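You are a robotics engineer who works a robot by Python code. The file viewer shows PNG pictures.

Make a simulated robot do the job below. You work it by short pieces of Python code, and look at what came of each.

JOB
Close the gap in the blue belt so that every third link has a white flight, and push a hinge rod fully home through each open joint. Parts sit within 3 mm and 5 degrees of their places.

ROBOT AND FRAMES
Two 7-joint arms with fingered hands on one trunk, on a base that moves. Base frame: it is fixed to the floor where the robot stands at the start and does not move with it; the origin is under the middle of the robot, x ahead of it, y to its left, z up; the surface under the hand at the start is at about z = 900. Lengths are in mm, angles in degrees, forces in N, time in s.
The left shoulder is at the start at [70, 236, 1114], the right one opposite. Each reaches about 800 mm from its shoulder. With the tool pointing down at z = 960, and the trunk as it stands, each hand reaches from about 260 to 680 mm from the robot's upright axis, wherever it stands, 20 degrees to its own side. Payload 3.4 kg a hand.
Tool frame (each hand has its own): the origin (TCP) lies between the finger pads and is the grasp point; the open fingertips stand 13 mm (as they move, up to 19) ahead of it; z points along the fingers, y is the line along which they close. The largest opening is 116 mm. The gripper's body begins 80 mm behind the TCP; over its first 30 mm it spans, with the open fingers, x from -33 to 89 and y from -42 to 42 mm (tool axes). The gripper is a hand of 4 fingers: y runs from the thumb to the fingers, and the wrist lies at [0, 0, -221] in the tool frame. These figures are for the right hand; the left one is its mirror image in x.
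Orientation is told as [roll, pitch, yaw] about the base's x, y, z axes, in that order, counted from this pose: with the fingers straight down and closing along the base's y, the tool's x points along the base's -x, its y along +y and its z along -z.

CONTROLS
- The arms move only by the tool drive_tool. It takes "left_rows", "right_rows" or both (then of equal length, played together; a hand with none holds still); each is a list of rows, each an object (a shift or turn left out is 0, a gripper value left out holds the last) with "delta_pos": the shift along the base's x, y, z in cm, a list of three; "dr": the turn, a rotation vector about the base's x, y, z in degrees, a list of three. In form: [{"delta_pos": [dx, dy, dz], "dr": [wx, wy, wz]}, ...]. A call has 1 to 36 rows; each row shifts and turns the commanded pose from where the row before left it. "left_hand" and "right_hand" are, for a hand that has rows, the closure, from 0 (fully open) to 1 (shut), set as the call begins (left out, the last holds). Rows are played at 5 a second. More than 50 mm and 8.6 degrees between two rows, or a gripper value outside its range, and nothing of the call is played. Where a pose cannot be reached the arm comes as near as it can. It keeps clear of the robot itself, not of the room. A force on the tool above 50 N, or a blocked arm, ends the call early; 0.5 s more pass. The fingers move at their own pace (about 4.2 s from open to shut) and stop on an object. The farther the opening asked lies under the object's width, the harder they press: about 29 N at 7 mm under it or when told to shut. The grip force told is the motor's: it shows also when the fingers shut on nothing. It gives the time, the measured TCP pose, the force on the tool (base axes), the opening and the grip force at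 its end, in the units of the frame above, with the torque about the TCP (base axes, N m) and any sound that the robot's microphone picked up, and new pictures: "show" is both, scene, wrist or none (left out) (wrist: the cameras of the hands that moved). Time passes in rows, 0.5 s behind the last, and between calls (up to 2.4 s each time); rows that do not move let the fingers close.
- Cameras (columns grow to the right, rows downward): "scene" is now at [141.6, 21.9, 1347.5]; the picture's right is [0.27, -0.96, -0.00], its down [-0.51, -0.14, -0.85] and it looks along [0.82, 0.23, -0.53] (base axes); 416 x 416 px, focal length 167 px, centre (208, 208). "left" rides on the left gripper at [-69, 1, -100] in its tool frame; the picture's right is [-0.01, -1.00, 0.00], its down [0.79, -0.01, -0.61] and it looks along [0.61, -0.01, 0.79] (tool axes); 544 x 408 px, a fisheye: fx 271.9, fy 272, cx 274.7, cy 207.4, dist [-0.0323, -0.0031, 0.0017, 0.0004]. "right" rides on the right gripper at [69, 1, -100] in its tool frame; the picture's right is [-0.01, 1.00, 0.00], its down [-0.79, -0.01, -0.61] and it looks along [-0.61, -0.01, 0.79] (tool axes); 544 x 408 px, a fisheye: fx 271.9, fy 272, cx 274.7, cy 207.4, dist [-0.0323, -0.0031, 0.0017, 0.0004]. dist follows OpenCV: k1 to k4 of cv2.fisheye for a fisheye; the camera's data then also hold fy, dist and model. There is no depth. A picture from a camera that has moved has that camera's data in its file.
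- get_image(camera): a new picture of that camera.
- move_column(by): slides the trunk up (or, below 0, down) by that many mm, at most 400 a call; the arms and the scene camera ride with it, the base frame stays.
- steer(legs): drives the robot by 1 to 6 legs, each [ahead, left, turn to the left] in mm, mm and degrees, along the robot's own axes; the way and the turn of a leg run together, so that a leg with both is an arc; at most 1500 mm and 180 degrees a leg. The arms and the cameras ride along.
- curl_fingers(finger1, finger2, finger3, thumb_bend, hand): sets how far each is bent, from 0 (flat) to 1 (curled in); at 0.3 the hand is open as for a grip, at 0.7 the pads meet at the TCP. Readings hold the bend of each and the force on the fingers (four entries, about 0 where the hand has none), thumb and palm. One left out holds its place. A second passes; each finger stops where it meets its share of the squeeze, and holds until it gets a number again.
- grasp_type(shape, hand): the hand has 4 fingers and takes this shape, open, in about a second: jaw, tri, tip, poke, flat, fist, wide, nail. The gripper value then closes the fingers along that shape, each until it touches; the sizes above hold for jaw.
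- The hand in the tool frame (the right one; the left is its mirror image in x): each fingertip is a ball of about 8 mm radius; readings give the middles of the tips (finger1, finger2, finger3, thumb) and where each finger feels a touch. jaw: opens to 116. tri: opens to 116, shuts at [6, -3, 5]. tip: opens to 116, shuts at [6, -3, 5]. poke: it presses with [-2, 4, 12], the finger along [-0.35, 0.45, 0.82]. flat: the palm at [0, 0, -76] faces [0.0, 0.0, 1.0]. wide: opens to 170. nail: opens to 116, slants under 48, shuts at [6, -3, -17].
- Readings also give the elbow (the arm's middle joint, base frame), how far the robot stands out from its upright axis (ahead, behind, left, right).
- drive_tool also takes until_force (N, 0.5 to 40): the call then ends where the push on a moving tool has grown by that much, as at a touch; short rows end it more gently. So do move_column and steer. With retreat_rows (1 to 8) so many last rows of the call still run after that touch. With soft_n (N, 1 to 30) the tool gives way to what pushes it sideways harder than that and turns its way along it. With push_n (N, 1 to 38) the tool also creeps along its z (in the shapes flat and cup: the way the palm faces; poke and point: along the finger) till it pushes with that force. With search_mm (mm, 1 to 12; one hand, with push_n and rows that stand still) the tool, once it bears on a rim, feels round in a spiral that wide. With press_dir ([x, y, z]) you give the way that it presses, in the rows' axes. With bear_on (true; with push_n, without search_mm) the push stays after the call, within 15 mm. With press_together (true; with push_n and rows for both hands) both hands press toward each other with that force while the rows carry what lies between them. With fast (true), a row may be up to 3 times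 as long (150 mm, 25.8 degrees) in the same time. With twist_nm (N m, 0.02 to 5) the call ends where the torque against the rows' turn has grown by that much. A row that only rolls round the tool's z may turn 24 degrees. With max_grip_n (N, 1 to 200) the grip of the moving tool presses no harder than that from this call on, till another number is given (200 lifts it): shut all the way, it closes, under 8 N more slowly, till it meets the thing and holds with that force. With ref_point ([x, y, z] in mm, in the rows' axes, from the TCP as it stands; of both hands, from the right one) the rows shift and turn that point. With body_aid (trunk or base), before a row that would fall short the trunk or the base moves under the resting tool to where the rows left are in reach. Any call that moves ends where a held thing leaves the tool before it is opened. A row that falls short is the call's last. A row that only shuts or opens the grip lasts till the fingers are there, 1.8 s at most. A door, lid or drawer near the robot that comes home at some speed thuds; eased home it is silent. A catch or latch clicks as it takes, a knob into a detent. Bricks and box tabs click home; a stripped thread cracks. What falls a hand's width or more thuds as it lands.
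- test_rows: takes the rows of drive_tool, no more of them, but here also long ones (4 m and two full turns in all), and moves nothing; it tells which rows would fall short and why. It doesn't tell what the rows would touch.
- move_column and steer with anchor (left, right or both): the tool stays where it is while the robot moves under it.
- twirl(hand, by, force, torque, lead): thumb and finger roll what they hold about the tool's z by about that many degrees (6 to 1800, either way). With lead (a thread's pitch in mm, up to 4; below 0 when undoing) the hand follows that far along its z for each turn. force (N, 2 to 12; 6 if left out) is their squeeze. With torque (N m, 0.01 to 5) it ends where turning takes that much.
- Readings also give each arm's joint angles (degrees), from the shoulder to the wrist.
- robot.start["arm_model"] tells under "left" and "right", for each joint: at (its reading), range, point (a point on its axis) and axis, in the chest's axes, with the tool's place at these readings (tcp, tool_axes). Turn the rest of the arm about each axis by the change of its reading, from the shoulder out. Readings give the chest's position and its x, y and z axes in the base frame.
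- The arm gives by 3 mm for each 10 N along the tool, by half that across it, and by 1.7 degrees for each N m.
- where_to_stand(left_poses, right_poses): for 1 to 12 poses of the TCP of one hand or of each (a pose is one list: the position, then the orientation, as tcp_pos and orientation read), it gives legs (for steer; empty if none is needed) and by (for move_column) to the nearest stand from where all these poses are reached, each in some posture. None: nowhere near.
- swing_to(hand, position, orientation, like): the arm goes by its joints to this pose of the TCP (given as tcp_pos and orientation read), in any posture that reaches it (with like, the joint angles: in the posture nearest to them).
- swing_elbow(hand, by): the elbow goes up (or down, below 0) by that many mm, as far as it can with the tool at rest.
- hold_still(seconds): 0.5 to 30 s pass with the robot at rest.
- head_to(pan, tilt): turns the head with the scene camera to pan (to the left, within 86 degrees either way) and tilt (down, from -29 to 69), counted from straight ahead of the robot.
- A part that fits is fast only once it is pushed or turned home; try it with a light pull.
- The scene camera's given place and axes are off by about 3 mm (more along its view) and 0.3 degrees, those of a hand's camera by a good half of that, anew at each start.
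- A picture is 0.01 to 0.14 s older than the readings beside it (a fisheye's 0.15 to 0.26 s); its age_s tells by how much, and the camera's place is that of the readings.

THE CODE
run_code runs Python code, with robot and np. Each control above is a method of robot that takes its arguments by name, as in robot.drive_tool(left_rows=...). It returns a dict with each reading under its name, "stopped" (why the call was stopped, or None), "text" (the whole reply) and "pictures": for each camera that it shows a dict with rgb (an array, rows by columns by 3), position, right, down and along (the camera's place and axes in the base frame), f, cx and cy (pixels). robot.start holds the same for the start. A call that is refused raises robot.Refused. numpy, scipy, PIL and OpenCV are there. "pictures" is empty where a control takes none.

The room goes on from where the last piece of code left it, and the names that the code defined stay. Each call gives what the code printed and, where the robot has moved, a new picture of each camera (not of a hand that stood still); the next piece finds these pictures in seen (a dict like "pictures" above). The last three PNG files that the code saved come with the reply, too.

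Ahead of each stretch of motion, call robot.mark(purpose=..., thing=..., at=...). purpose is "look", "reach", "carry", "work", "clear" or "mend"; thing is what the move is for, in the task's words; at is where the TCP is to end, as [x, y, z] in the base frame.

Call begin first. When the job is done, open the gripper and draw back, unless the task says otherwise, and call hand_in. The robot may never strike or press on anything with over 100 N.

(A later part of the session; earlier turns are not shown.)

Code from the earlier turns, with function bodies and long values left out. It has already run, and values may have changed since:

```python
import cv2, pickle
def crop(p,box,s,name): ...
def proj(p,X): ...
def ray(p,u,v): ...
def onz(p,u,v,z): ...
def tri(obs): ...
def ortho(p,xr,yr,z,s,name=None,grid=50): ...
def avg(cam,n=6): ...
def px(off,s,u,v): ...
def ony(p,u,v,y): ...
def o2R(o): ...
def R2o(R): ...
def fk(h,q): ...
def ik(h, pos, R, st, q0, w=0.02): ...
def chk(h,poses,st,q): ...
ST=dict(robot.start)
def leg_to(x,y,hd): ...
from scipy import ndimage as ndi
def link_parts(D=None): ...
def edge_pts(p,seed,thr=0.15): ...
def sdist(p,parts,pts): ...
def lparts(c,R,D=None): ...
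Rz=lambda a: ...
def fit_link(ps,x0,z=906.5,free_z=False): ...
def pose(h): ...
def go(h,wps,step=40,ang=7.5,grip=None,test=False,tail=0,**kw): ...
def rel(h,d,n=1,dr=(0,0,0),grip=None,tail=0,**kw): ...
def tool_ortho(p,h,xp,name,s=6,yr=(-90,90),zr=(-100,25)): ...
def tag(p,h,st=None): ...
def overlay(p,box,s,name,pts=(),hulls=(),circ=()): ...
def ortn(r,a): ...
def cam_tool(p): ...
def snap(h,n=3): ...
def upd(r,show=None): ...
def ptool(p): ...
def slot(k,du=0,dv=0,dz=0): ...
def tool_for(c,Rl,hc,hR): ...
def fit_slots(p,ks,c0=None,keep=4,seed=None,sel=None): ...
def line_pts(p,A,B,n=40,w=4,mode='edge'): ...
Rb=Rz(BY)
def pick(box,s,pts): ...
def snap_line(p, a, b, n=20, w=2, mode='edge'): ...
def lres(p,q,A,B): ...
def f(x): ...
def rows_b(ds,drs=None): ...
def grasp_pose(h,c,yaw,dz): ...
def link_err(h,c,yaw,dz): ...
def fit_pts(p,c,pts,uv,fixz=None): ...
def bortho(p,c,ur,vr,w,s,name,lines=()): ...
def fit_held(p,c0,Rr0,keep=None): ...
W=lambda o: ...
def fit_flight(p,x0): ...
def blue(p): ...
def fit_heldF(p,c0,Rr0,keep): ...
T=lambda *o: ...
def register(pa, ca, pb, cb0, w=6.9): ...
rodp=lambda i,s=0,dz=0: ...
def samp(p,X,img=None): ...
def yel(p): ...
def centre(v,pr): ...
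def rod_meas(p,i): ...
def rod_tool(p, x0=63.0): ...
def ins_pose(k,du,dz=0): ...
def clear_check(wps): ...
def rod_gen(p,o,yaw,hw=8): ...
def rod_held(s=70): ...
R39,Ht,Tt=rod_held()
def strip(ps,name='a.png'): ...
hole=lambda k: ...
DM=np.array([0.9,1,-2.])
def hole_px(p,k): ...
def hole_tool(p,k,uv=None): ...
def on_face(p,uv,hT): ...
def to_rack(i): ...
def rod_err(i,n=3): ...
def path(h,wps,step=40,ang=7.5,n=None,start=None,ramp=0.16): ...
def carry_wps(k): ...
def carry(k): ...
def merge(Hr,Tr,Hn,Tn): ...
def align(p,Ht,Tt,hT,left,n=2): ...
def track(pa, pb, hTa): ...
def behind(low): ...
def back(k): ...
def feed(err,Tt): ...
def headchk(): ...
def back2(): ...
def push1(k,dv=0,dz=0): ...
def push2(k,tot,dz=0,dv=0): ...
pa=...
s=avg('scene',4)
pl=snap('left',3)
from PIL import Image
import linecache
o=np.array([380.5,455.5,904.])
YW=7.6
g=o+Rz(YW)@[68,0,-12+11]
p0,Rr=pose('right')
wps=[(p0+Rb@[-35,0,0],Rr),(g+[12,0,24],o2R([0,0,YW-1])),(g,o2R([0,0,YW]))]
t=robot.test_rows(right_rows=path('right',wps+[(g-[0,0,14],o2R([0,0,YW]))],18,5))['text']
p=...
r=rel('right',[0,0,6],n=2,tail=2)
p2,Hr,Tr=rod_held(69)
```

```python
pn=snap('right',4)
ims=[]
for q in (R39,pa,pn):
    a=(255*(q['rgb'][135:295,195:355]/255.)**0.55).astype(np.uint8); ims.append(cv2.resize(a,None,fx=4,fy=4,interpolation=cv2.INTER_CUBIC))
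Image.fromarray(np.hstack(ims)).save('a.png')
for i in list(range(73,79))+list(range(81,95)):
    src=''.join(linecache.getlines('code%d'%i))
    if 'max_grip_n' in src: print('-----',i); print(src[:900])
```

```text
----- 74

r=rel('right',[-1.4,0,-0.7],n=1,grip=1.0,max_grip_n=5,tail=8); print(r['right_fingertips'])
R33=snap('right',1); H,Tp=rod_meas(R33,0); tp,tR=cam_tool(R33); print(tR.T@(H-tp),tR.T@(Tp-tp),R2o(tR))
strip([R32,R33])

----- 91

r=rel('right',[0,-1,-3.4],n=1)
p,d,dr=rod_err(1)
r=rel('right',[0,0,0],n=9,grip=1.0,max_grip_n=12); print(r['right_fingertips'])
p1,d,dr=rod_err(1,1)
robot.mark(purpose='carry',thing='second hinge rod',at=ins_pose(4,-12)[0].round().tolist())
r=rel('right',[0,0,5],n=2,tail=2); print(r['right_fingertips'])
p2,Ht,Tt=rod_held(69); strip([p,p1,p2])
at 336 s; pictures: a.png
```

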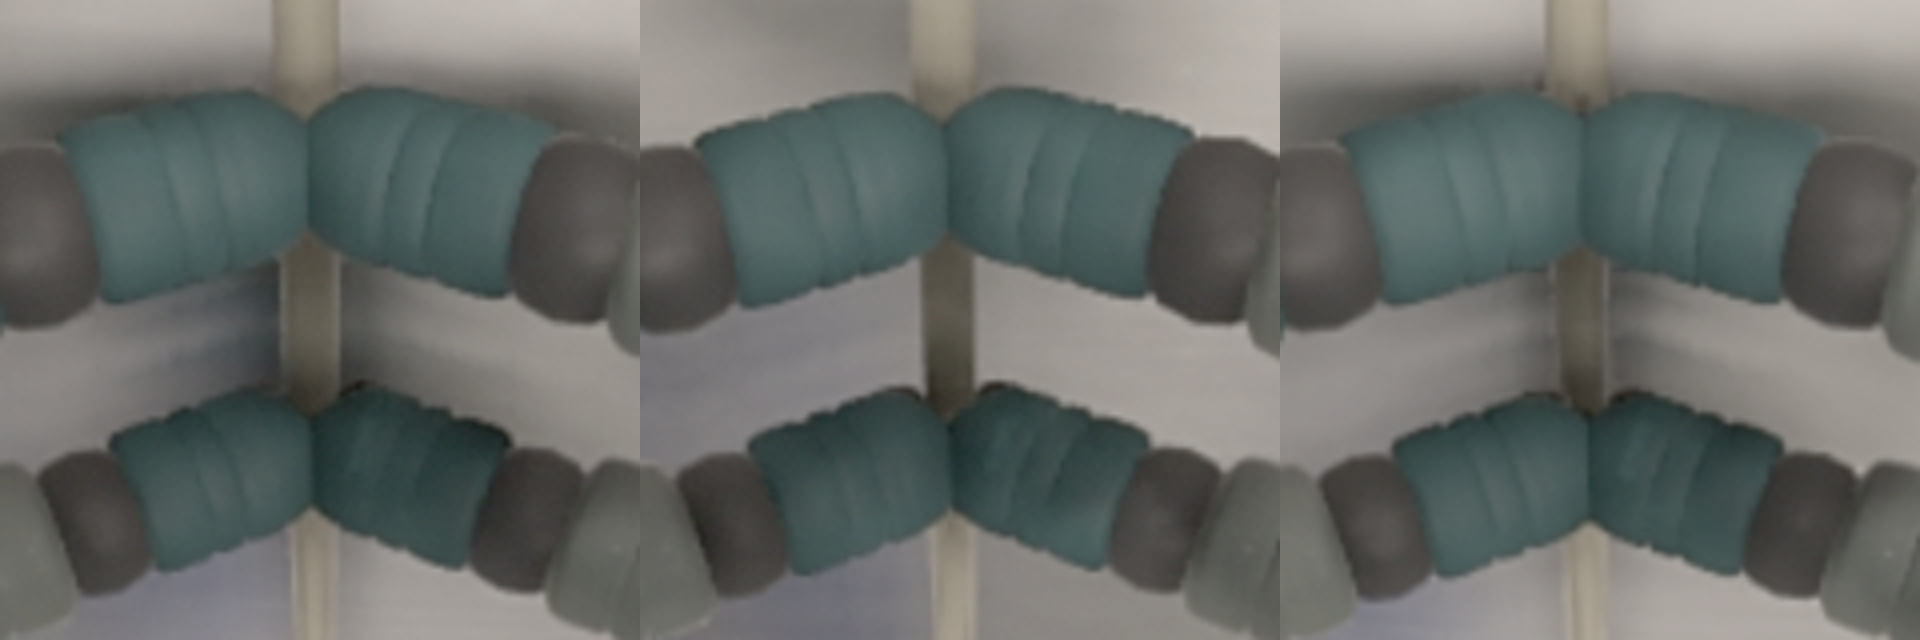

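```python
robot.mark(purpose='mend',thing='last hinge rod',at=[446,465,893])
d=Rz(YW)@[0,-0.7,0]
rows=[{},{},dict(delta_pos=[d[0]/10,d[1]/10,-0.2],dr=[0,0,-0.4]),dict(delta_pos=[0,0,-0.2]),{}]
r=upd(robot.drive_tool(right_rows=rows,right_hand=0.88),['right']); print(r['right_fingertips'])
p2,Hr,Tr=rod_held(69); tp,tR=cam_tool(p2)
overlay(p2,(180,20,360,330),3,'a.png',[proj(p2,tp+tR@np.array([x,0,-12.5])) for x in (68.5,30,0,-30,-87)],[])
```

```text
right t 338.0 pos [446.2, 466.7, 893.4] ori [-0.3, -0.3, 7.5] F [-0.1, -0.5, -0.4] M [0.0, 0.0, 0.01] w 14.4 g 0.1 ff [0.1, 0.1, 0.0, 0.0, 0.0]
[[19.9, 16.0, -17.0], [-19.3, 14.9, -17.3], [-19.3, -15.3, -17.8], [19.1, -16.3, -16.7]]
rod in tool [ 68.25  -0.22 -10.28] [-87.25  -0.37  -9.74] world z 901.8
at 338 s; pictures: scene, right, a.png
```

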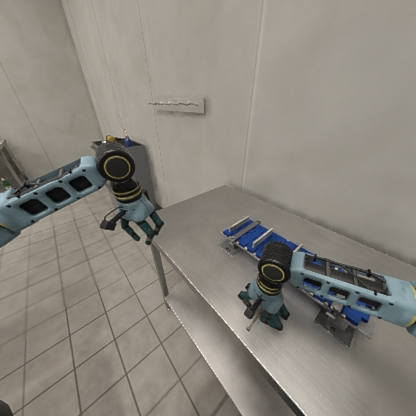

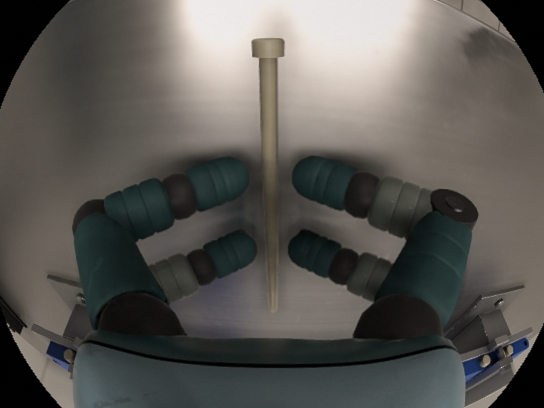

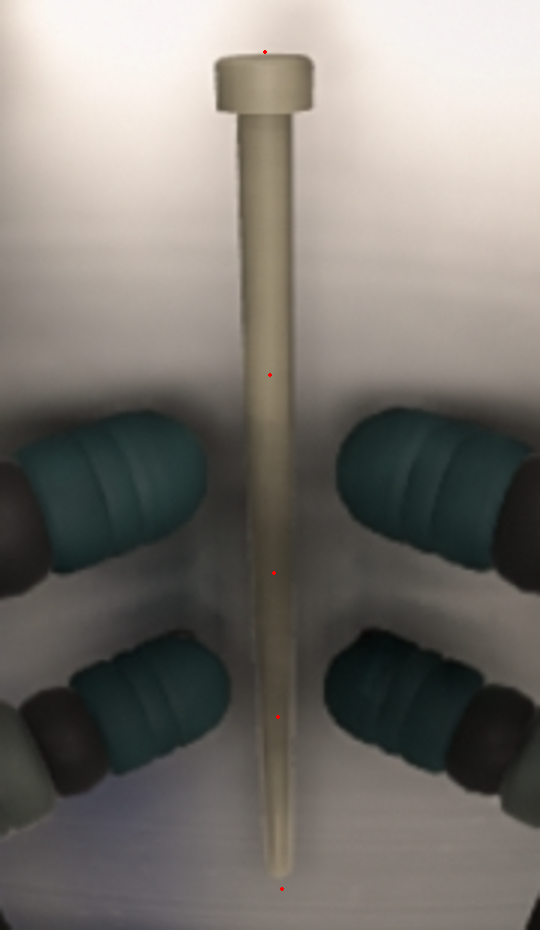

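```python
r=upd(robot.drive_tool(right_rows=[dict(delta_pos=[0,0,-0.11])]+[{}]*8,right_hand=1.0,max_grip_n=12),['right']); print(r['right_fingertips'],r['right_bend'])
p2,Hr,Tr=rod_held(69)
```

```text
right t 340.2 pos [445.7, 465.7, 894.4] ori [-0.3, -0.3, 7.4] F [-0.6, -0.4, 5.3] M [0.0, 0.04, -0.04] w 0.1 g 11.7 ff [9.8, 9.3, 9.6, 0.1, 9.1]
   left_mean force : [0.0, -0.08, 0.07]
   right_mean force : [-0.16, -0.03, 3.23]
   right_touch : [[17.8, 2.4, -11.0], [-19.0, 2.7, -9.8], [-18.6, -2.3, -10.2], [18.2, -1.3, -11.1]]
[[19.5, 6.9, -18.1], [-19.4, 5.3, -18.2], [-19.7, -6.1, -17.9], [18.6, -6.0, -18.0]] [0.76, 0.76, 0.76, 0.55]
rod in tool [ 67.44   0.51 -10.65] [-88.06   0.2  -10.14] world z 902.8
at 340 s; pictures: scene, right
```

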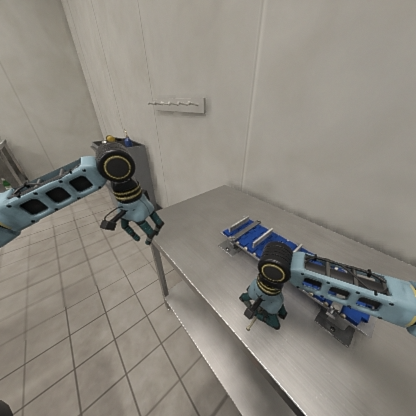

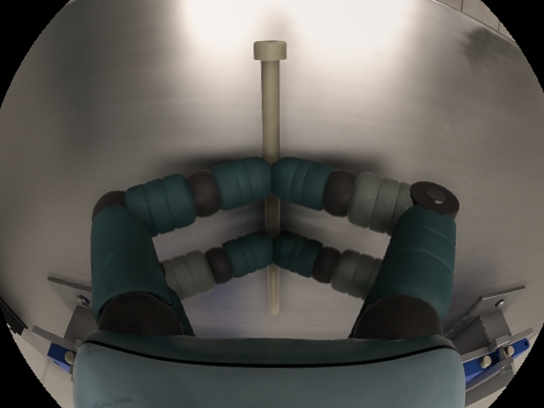

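```python
def held(): return min(np.array(ST['right_finger forces'])[[0,1,2,4]])>4
k=1; TIP=np.array([-87.6,0.2,-11.2]); e=ins_pose(k,-10,0.3); e=(e[0]+Rb@[0,-0.5,0],e[1])
robot.mark(purpose='carry',thing='last hinge rod',at=e[0].round().tolist())
r=rel('right',[0,0,8],n=2)
if held():
    p0,Rr=pose('right')
    r=go('right',[(np.array([p0[0]+3,p0[1],e[0][2]-12]),o2R([0,0,5])),(e[0]+Rb@[-9,0,-1],e[1]),e],step=11,tail=1)
    p,Hn,Tn=rod_held(68); Ht=Hn+[0.5,0,-0.3]; Tt=Tn+[0.5,0,-0.3]; hT=hole_tool(p,k); pa,hTa=p,hT
    tp,tR=cam_tool(p); print('err',Rb.T@tR@(hT-Tt),Ht,Tt)
    overlay(p,(175,275,375,345),7,'a.png',[proj(p,tp+tR@hT),proj(p,tp+tR@Tt)],[])
```

```text
right t 341.1 pos [445.4, 465.0, 899.7] ori [-0.3, -0.3, 7.4] F [-0.4, 0.8, -0.1] M [0.0, -0.04, -0.03] w 0.1 g 11.6 ff [9.8, 9.9, 9.7, 0.0, 9.8]
   right_touch : [[17.4, 2.9, -10.4], [-19.1, 2.5, -9.6], [-19.0, -2.1, -9.5], [18.3, -2.4, -11.7]]
right t 343.1 pos [470.9, 465.7, 945.6] ori [0.2, -0.2, 4.0] F [0.2, 0.5, 0.0] M [0.0, -0.03, -0.01] w 0.1 g 12.3 ff [9.7, 9.8, 9.7, 0.1, 9.6]
   right_touch : [[18.4, 2.6, -10.8], [-19.0, 2.9, -9.9], [-19.4, -1.8, -10.3], [17.8, -2.4, -11.7]]
rod in tool [ 67.36   0.25 -11.66] [-88.14   0.64 -10.86] world z 956.5
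hole px [275.86 319.67] range 190.1 miss [-0.25  0.13 -0.47]
err [ 8.95792348  0.94839736 -0.92160934] [ 67.86247551   0.25342502 -11.96022013] [-87.63544534   0.64385973 -11.15545078]
at 343 s; pictures: scene, right, a.png
```

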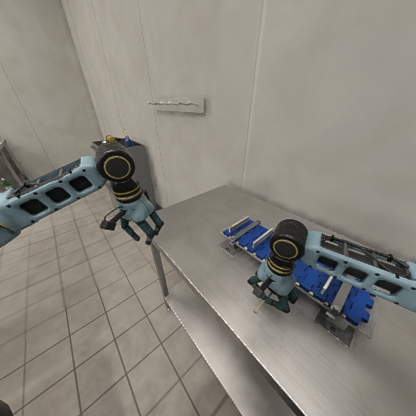

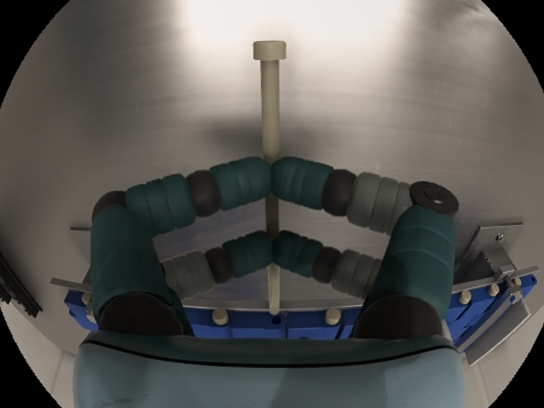

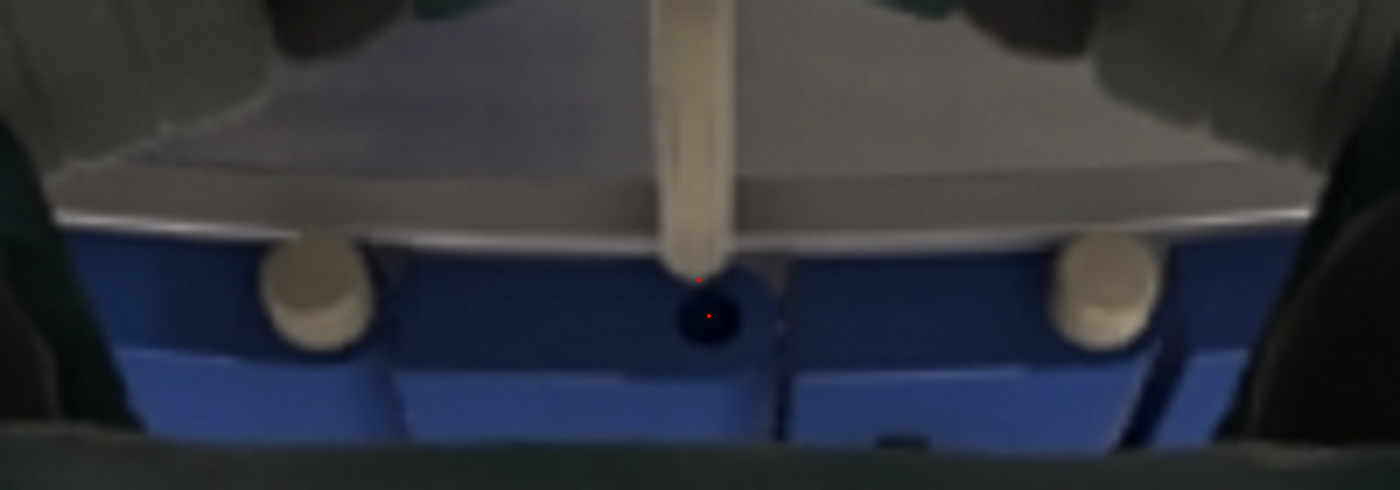

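```python
align(p,Ht,Tt,hT+[0,0,-0.3],3.5)
p=snap('right',3); tp,tR=cam_tool(p); hT=hole_tool(p,k,track(pa,p,hTa)); err=Rb.T@tR@(hT-Tt); print(err)
overlay(p,(225,280,325,340),8,'a.png',[proj(p,tp+tR@hT),proj(p,tp+tR@Tt)],[])
```

```text
right t 343.9 pos [475.9, 468.5, 945.6] ori [0.2, -0.2, 3.4] F [0.0, 0.5, -0.7] M [0.02, -0.01, 0.01] w 0.1 g 11.6 ff [9.7, 9.9, 9.7, 0.0, 9.8]
   right_touch : [[18.2, 3.7, -11.0], [-19.3, 2.4, -9.3], [-18.2, -2.5, -9.5], [18.1, -2.1, -11.1]]
hole px [273.03 318.  ] range 185.2 miss [-0.61  0.2  -1.1 ]
[ 4.03575682 -0.97223745  0.43546409]
at 344 s; pictures: scene, right, a.png
```

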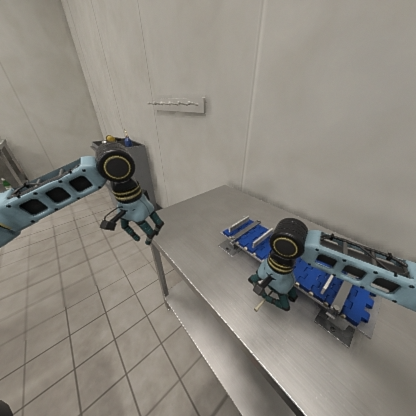

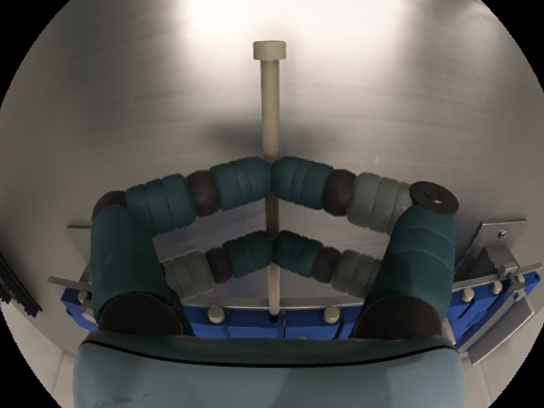

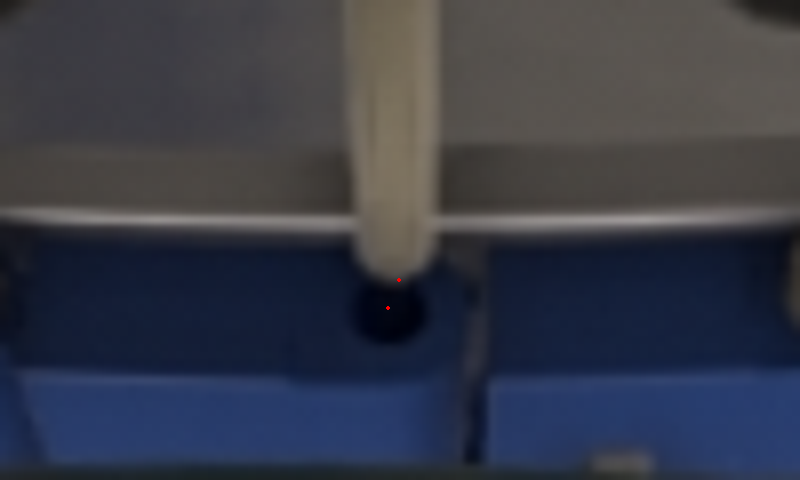

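```python
p0,Rr=pose('right'); tot=err[0]-Tt[0]-37.5
robot.mark(purpose='work',thing='last hinge rod',at=(p0+Rb@[tot,0,0]).round().tolist())
r=upd(robot.drive_tool(right_rows=rows_b([(1.0,-0.45,0.4)]+[(1.5,0,0)]*4+[(2.25,0,0)]*4),until_force=3.5),['right']); print(r['stopped'])
F=Rb.T@np.array(r['right_force']); M=Rb.T@np.array(r['right_moment'])
if held() and not r['stopped'] and F[0]>-2.5 and abs(M).max()<0.25:
    dz=np.clip(-M[1]*3.5,-.7,.7); dv=np.clip(M[2]*3.5,-.7,.7); s_=(tot-16)/10
    r=upd(robot.drive_tool(right_rows=rows_b([(s_,dv+0.2,dz)]+[(s_,0,0)]*9),until_force=7),['right']); print(r['stopped'])
```

```text
right t 346.1 pos [490.4, 468.0, 945.6] ori [0.2, -0.2, 3.4] F [0.2, 0.2, -0.6] M [0.0, -0.04, 0.02] w 0.1 g 12.1 ff [8.0, 11.1, 10.6, 0.1, 8.0]
   right_touch : [[17.7, 3.3, -10.8], [-17.9, 2.9, -9.8], [-18.1, -2.4, -9.7], [17.6, -2.0, -10.6]]
None
right t 348.6 pos [530.7, 470.4, 946.9] ori [0.1, -0.3, 3.4] F [-1.0, 2.3, 2.1] M [0.01, -0.07, 0.07] w 0.1 g 12.3 ff [7.1, 14.3, 12.5, 0.1, 7.7]
   right_touch : [[18.5, 2.6, -10.4], [-19.2, 3.2, -11.0], [-17.7, -2.2, -10.6], [19.0, -2.9, -10.2]]
None
at 349 s; pictures: scene, right
```

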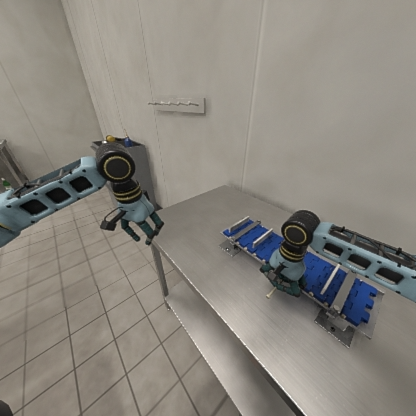

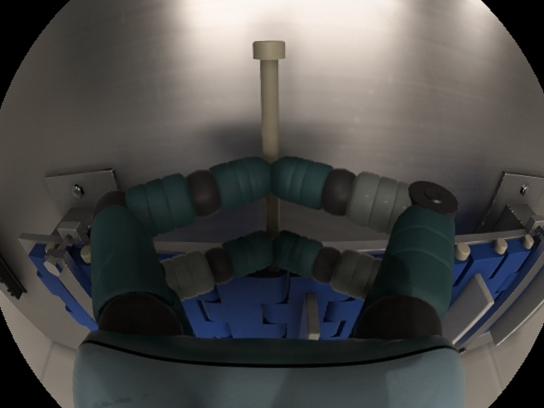

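```python
r=behind(3.8); p=headchk()
```

```text
right t 351.7 pos [425.6, 465.2, 941.3] ori [0.0, -0.3, 3.4] F [0.8, 0.6, -0.8] M [-0.05, 0.02, 0.0] w 17.2 g 0.2 ff [0.0, 0.0, 0.0, 0.0, 0.0]
None
[426.23667489 462.65897523 939.54249746]
at 352 s; pictures: scene, right, a.png
```

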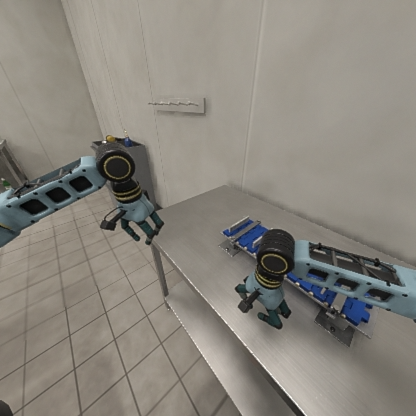

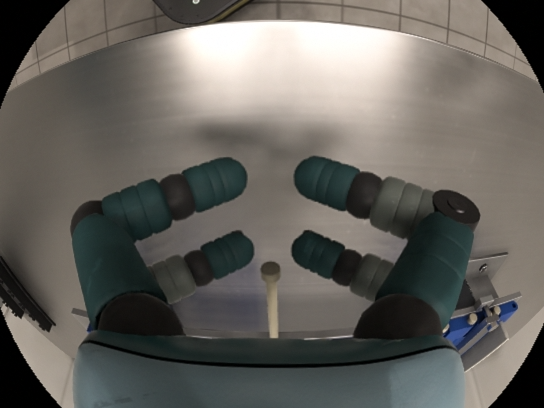

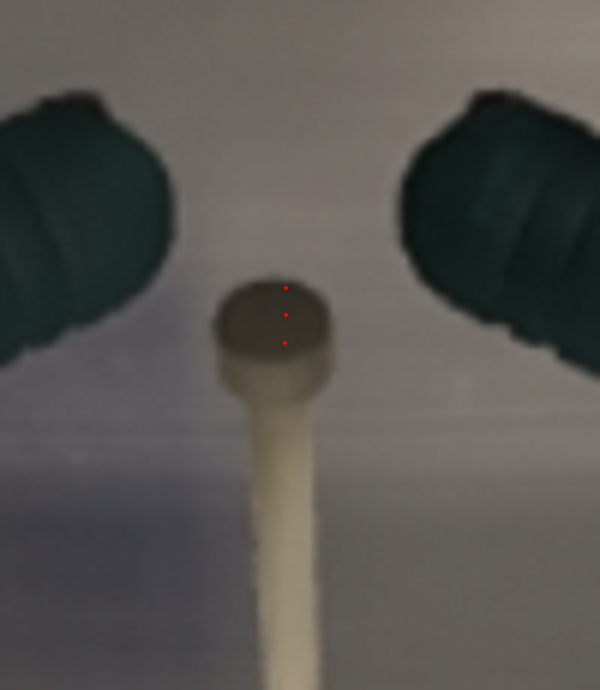

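```python
r=rel('right',Rb@[0,-0.6,0],n=3,grip=1.0)
r=push1(1,1.2,0.8)
```

```text
right t 353.5 pos [425.0, 462.7, 941.9] ori [0.1, -0.2, 3.5] F [0.5, 0.5, -0.3] M [0.0, 0.01, 0.01] w 0.1 g 2.7 ff [0.0, 0.0, 0.0, 0.0, 0.0]
right t 358.0 pos [518.9, 471.9, 943.8] ori [0.1, -0.2, 3.5] F [-0.1, -0.5, 0.1] M [0.0, 0.0, 0.01] w 0.1 g 3.2 ff [0.1, 0.0, 0.0, 0.0, 0.0]
None
[-45.90973911  -1.0428999  -15.71645087] [-47.95572499   1.54860783 -12.8       ]
at 358 s; pictures: scene, right, a.png
```

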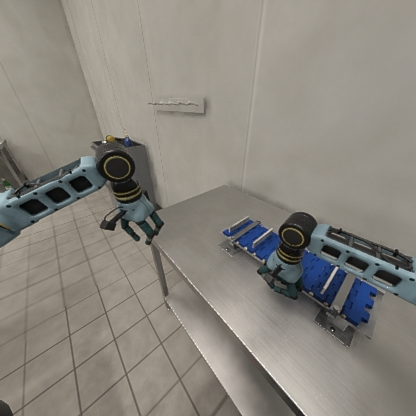

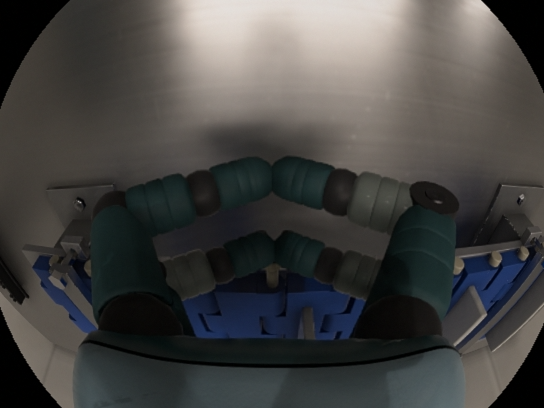

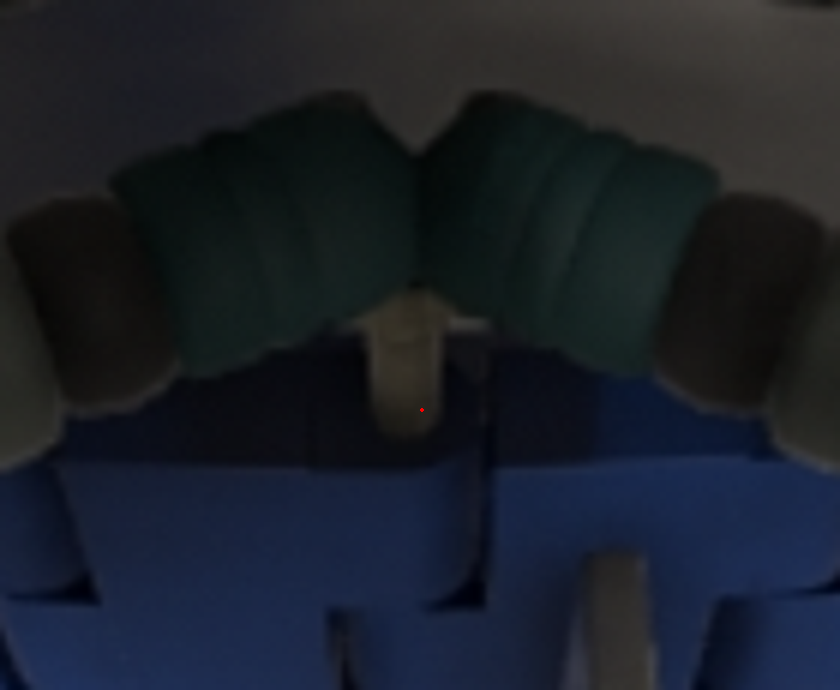

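```python
r=push2(1,23.5,-1.0,0)
```

```text
right t 361.5 pos [536.4, 474.4, 942.4] ori [0.0, -0.5, 3.6] F [-18.2, -2.3, 0.9] M [0.06, -0.33, -0.09] w 0.1 g 3.0 ff [0.1, 5.9, 14.7, 0.0, 0.0]
   left_mean force : [0.0, 0.49, 0.24]
   right_mean force : [-17.15, -1.36, 0.26]
   right_touch : [None, [-22.3, 3.8, -17.5], [-23.9, -4.7, -16.9], None]
None
[]
[-28.41012564   0.34151227 -16.67770164] [-30.33328095   2.94484056 -14.2       ]
at 362 s; pictures: scene, right, a.png
```

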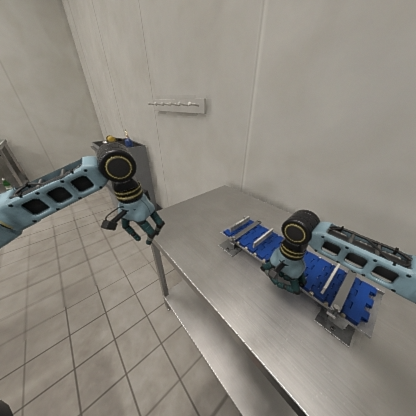

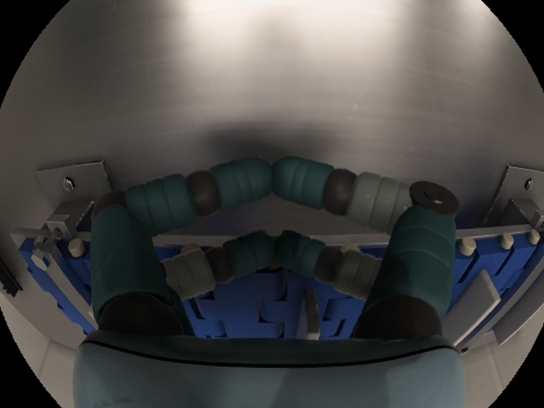

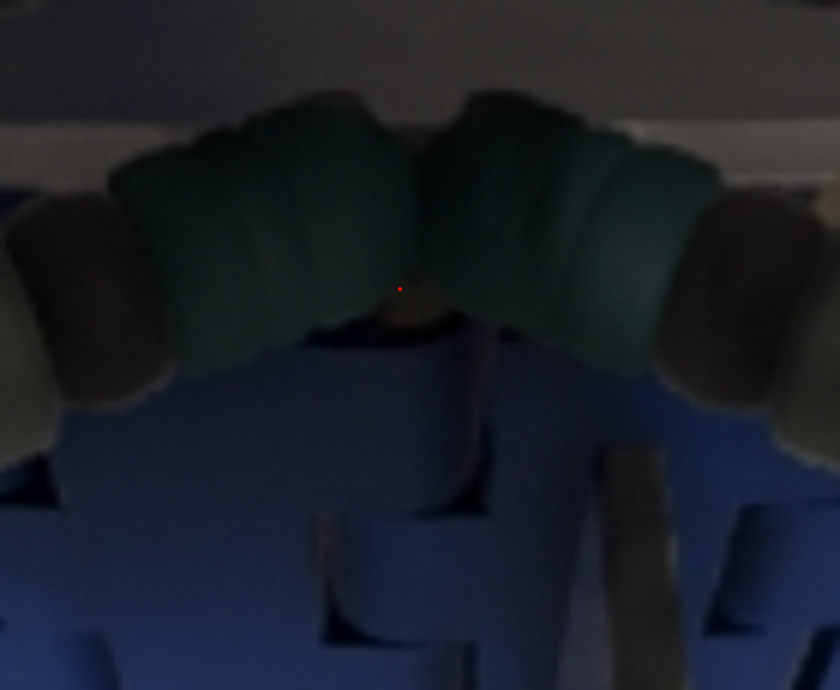

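```python
p0,Rr=pose('right'); e=p0+Rb@[-4,20,120]
robot.mark(purpose='clear',thing='belt',at=e.round().tolist())
wps=[(p0+Rb@[-14,0,3],Rr),(p0+Rb@[-18,5,50],Rr),(e,Rr)]
t=robot.test_rows(right_rows=path('right',wps,18,5))['text']; print(t[:200])
if t.startswith('every'):
    r=go('right',wps,step=16,grip=0.6,tail=1)
    pf=snap('right',6); tp,tR=cam_tool(pf); bortho(pf, slot(2,0,0,1.1)-tR@DM,(-100,-45),(-150,170),5,6,'a.png')
    s=avg('scene',5); crop(s,(210,205,390,355),6,'b.png')
```

```text
every row is in reach
right fingertips at the last pose, as now bent (base frame): [[520.0, 499.0, 1080.0], [558.0, 502.0, 1080.0], [558.0, 488.0, 1079.0], [520.0, 486.0, 1080.0]]
right t 363.8 pos [538.8, 491.9, 1061.6] ori [0.0, -0.2, 3.4] F [-0.4, 0.7, 0.4] M [0.0, -0.04, -0.01] w 45.3 g 0.0 ff [0.1, 0.0, 0.0, 0.0, 0.0]
at 364 s; pictures: scene, right, a.png, b.png
```

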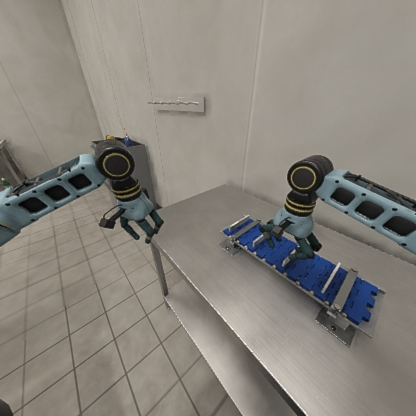

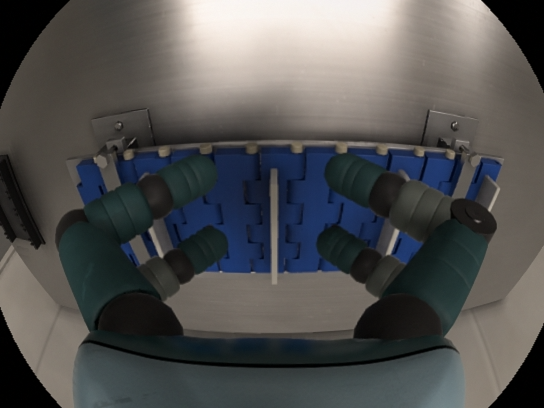

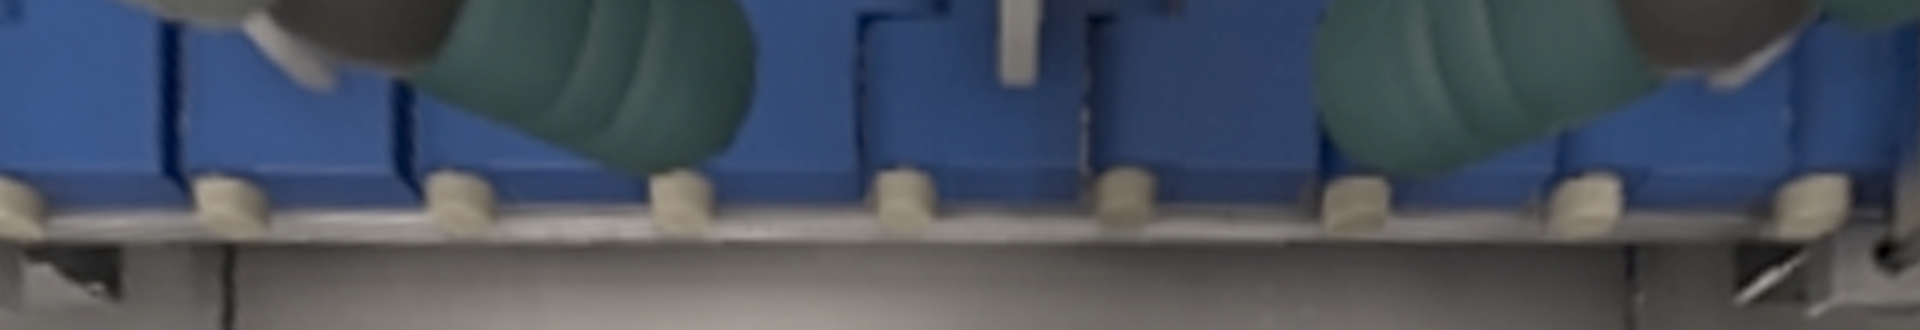

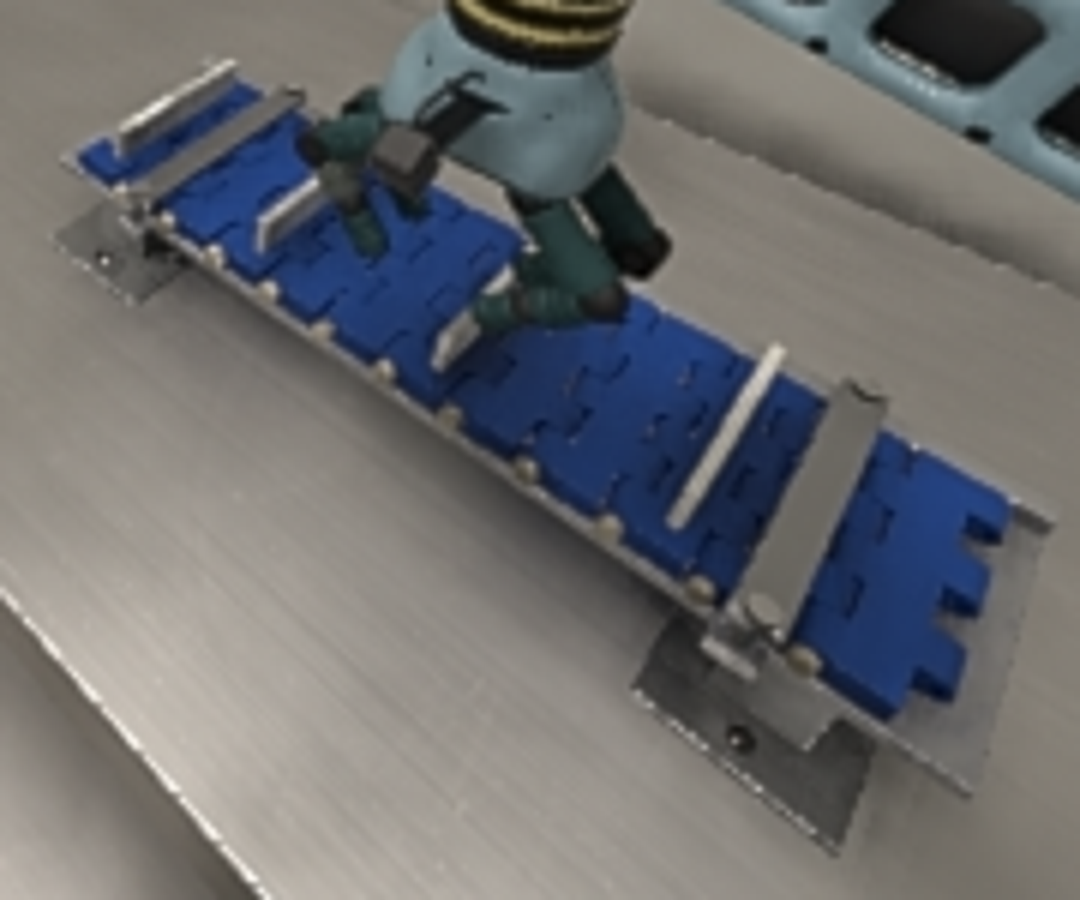

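```python
pf=snap('right',10); tp,tR=cam_tool(pf); c=slot(2,0,0,1.1)-tR@DM
q=dict(pf,rgb=(255*(pf['rgb']/255.)**0.75).astype(np.uint8))
bortho(q,c,(-92,-64),(10,150),5,13,'t1.png'); bortho(q,c,(-92,-64),(-130,10),5,13,'t2.png')
Image.fromarray(np.vstack([np.array(Image.open('t1.png')),np.array(Image.open('t2.png'))])).save('a.png')
Y=yel(pf); us=np.arange(-90,-66,0.05)
for nm,px in zip(['old','J4','J3','J2','J1','J0','old','old'],[222,455,678,905,1127,1362,1594,1822]):
    v=170-px/6; pr=np.mean([samp(pf,c+np.stack([us,us*0+v+j,us*0],1)@Rb.T,Y) for j in(-1,0,1)],0); g=np.gradient(ndi.gaussian_filter1d(pr,6))
    print(nm,round(v,1),'head back edge u',round(us[np.argmin(g)],2))
```

```text
old 133.0 head back edge u -72.35
J4 94.2 head back edge u -71.2
J3 57.0 head back edge u -70.85
J2 19.2 head back edge u -70.3
J1 -17.8 head back edge u -69.95
J0 -57.0 head back edge u -71.9
old -95.7 head back edge u -71.55
old -133.7 head back edge u -71.75
at 364 s; pictures: t1.png, t2.png, a.png
```

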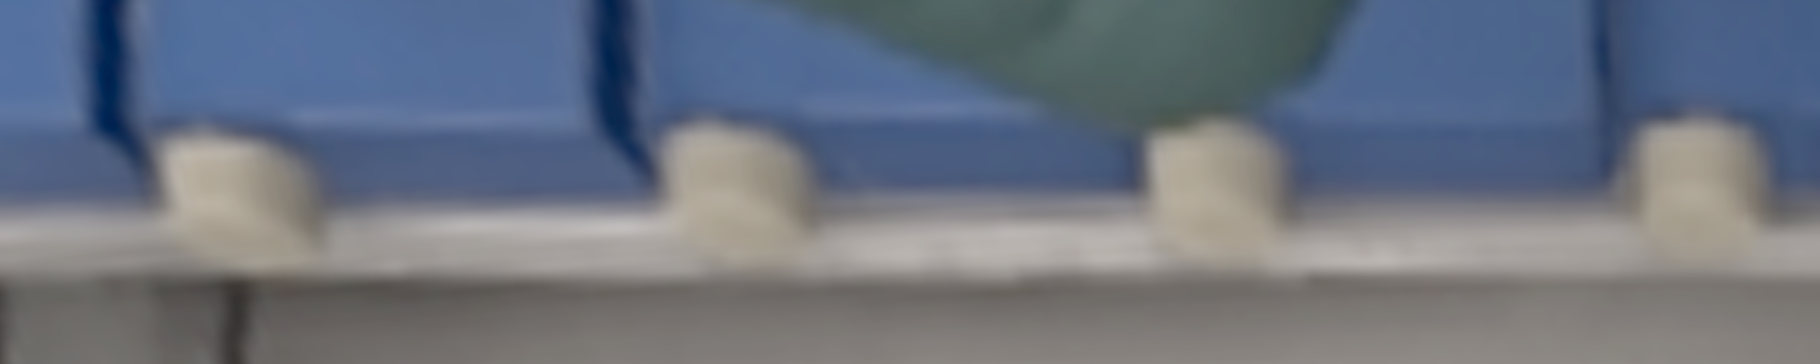

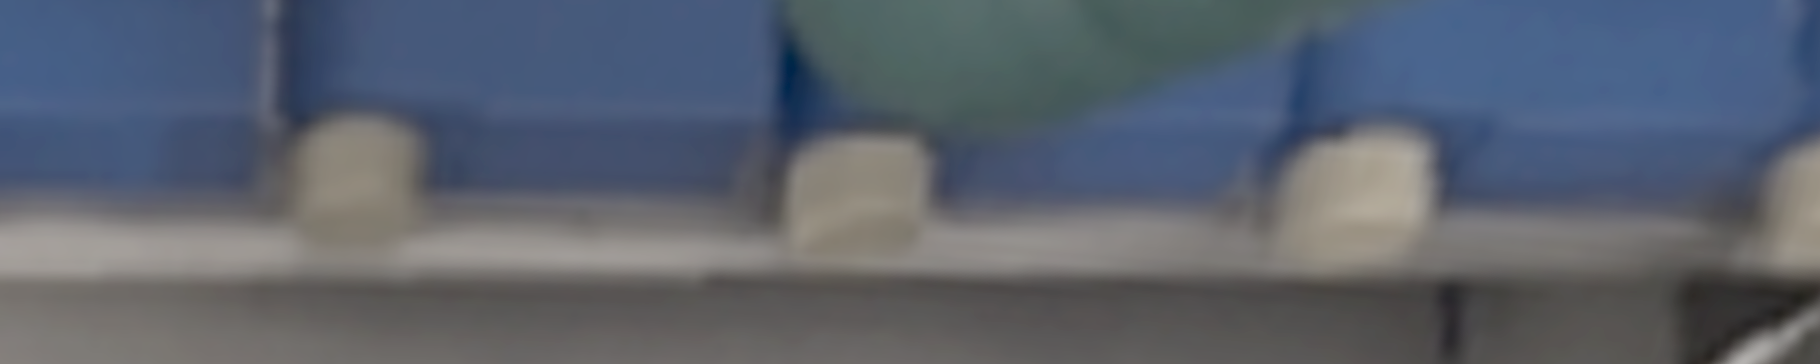

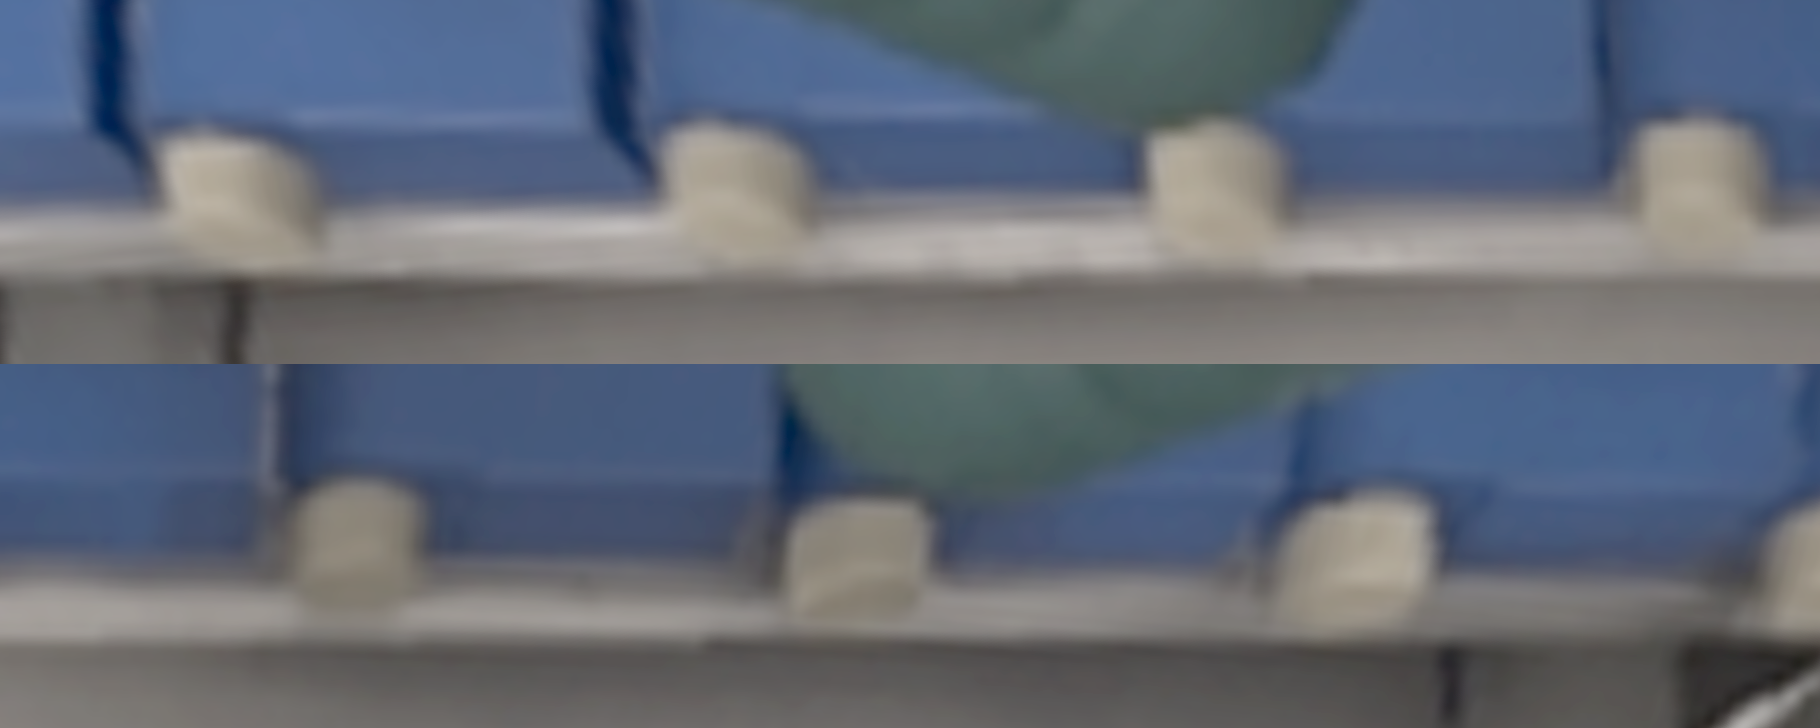

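```python
p0,Rr=pose('right'); e=np.array([435,425,1090.])
robot.mark(purpose='clear',thing='belt',at=e.tolist())
rows=path('right',[(e,Rr)],10,5)
t=robot.test_rows(right_rows=rows)['text']; print(len(rows),t[:100])
if t.startswith('every'):
    r=upd(robot.drive_tool(right_rows=rows,left_rows=[{}]*len(rows),right_hand=0.0,left_hand=0.0),['right','left']); print(r['stopped'])
    s=avg('scene',5); crop(s,(210,205,390,355),6,'b.png')
```

```text
13 every row is in reach
right fingertips at the last pose, as now bent (base frame): [[415.0, 453.0, 1
right t 367.5 pos [437.2, 426.7, 1090.3] ori [0.1, -0.3, 3.4] F [-1.0, -0.2, 0.1] M [-0.02, 0.02, 0.0] w 115.6 g 0.1 ff [0.0, 0.1, 0.1, 0.0, 0.0]
left t 367.5 pos [259.3, 757.1, 1089.3] ori [0.0, 7.8, -149.4] F [0.2, 0.3, 0.0] M [0.0, 0.02, 0.0] w 115.3 g 0.0 ff [0.1, 0.0, 0.0, 0.0, 0.1]
None
at 367 s; pictures: scene, right, left, b.png
```

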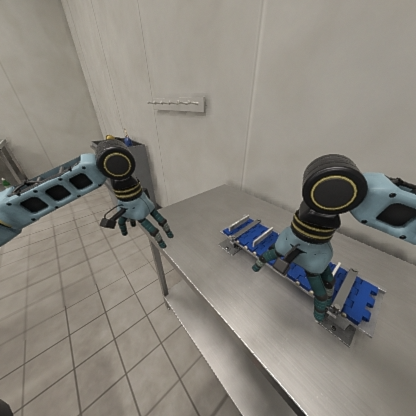

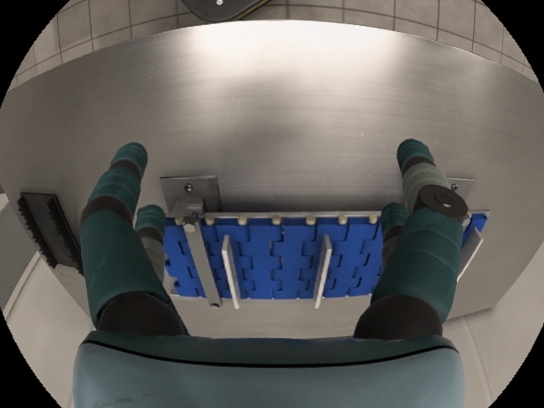

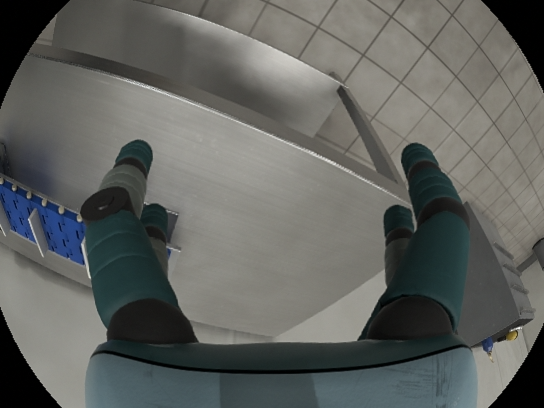

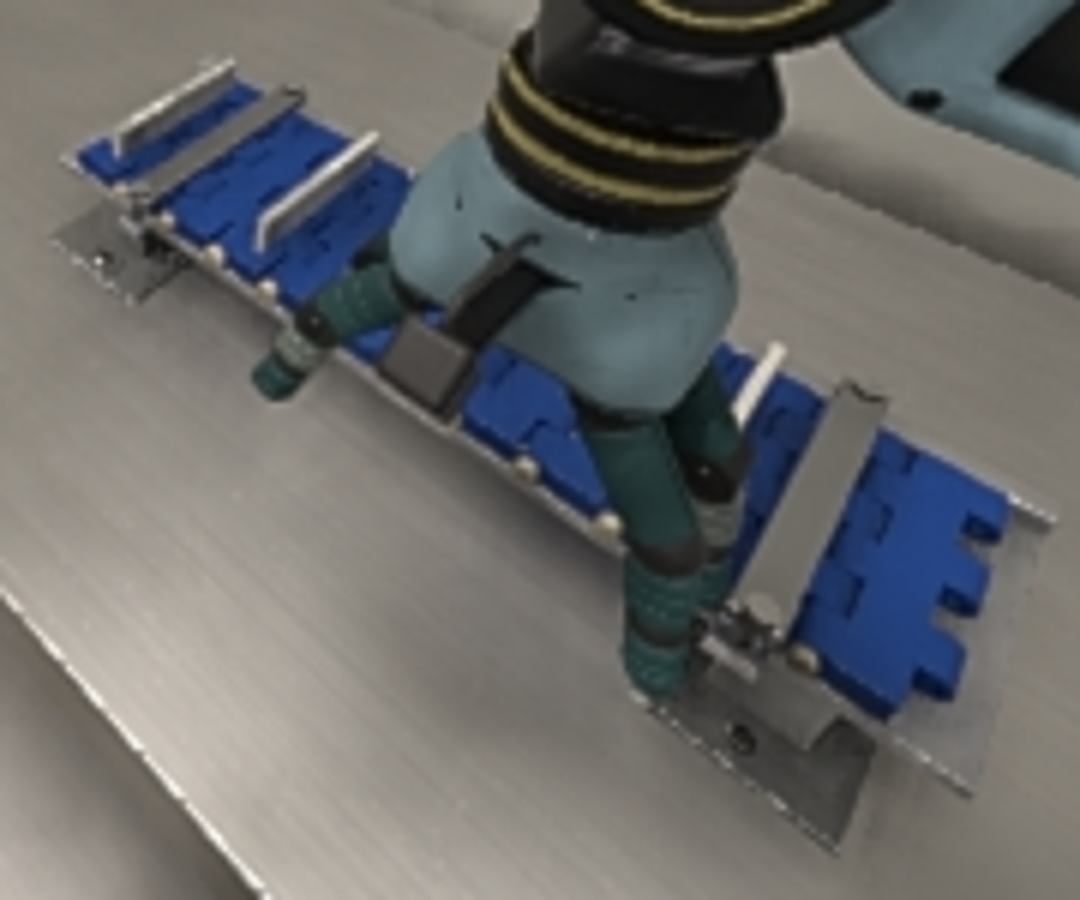

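Request:
hand_in()

```text
Handed in.
```

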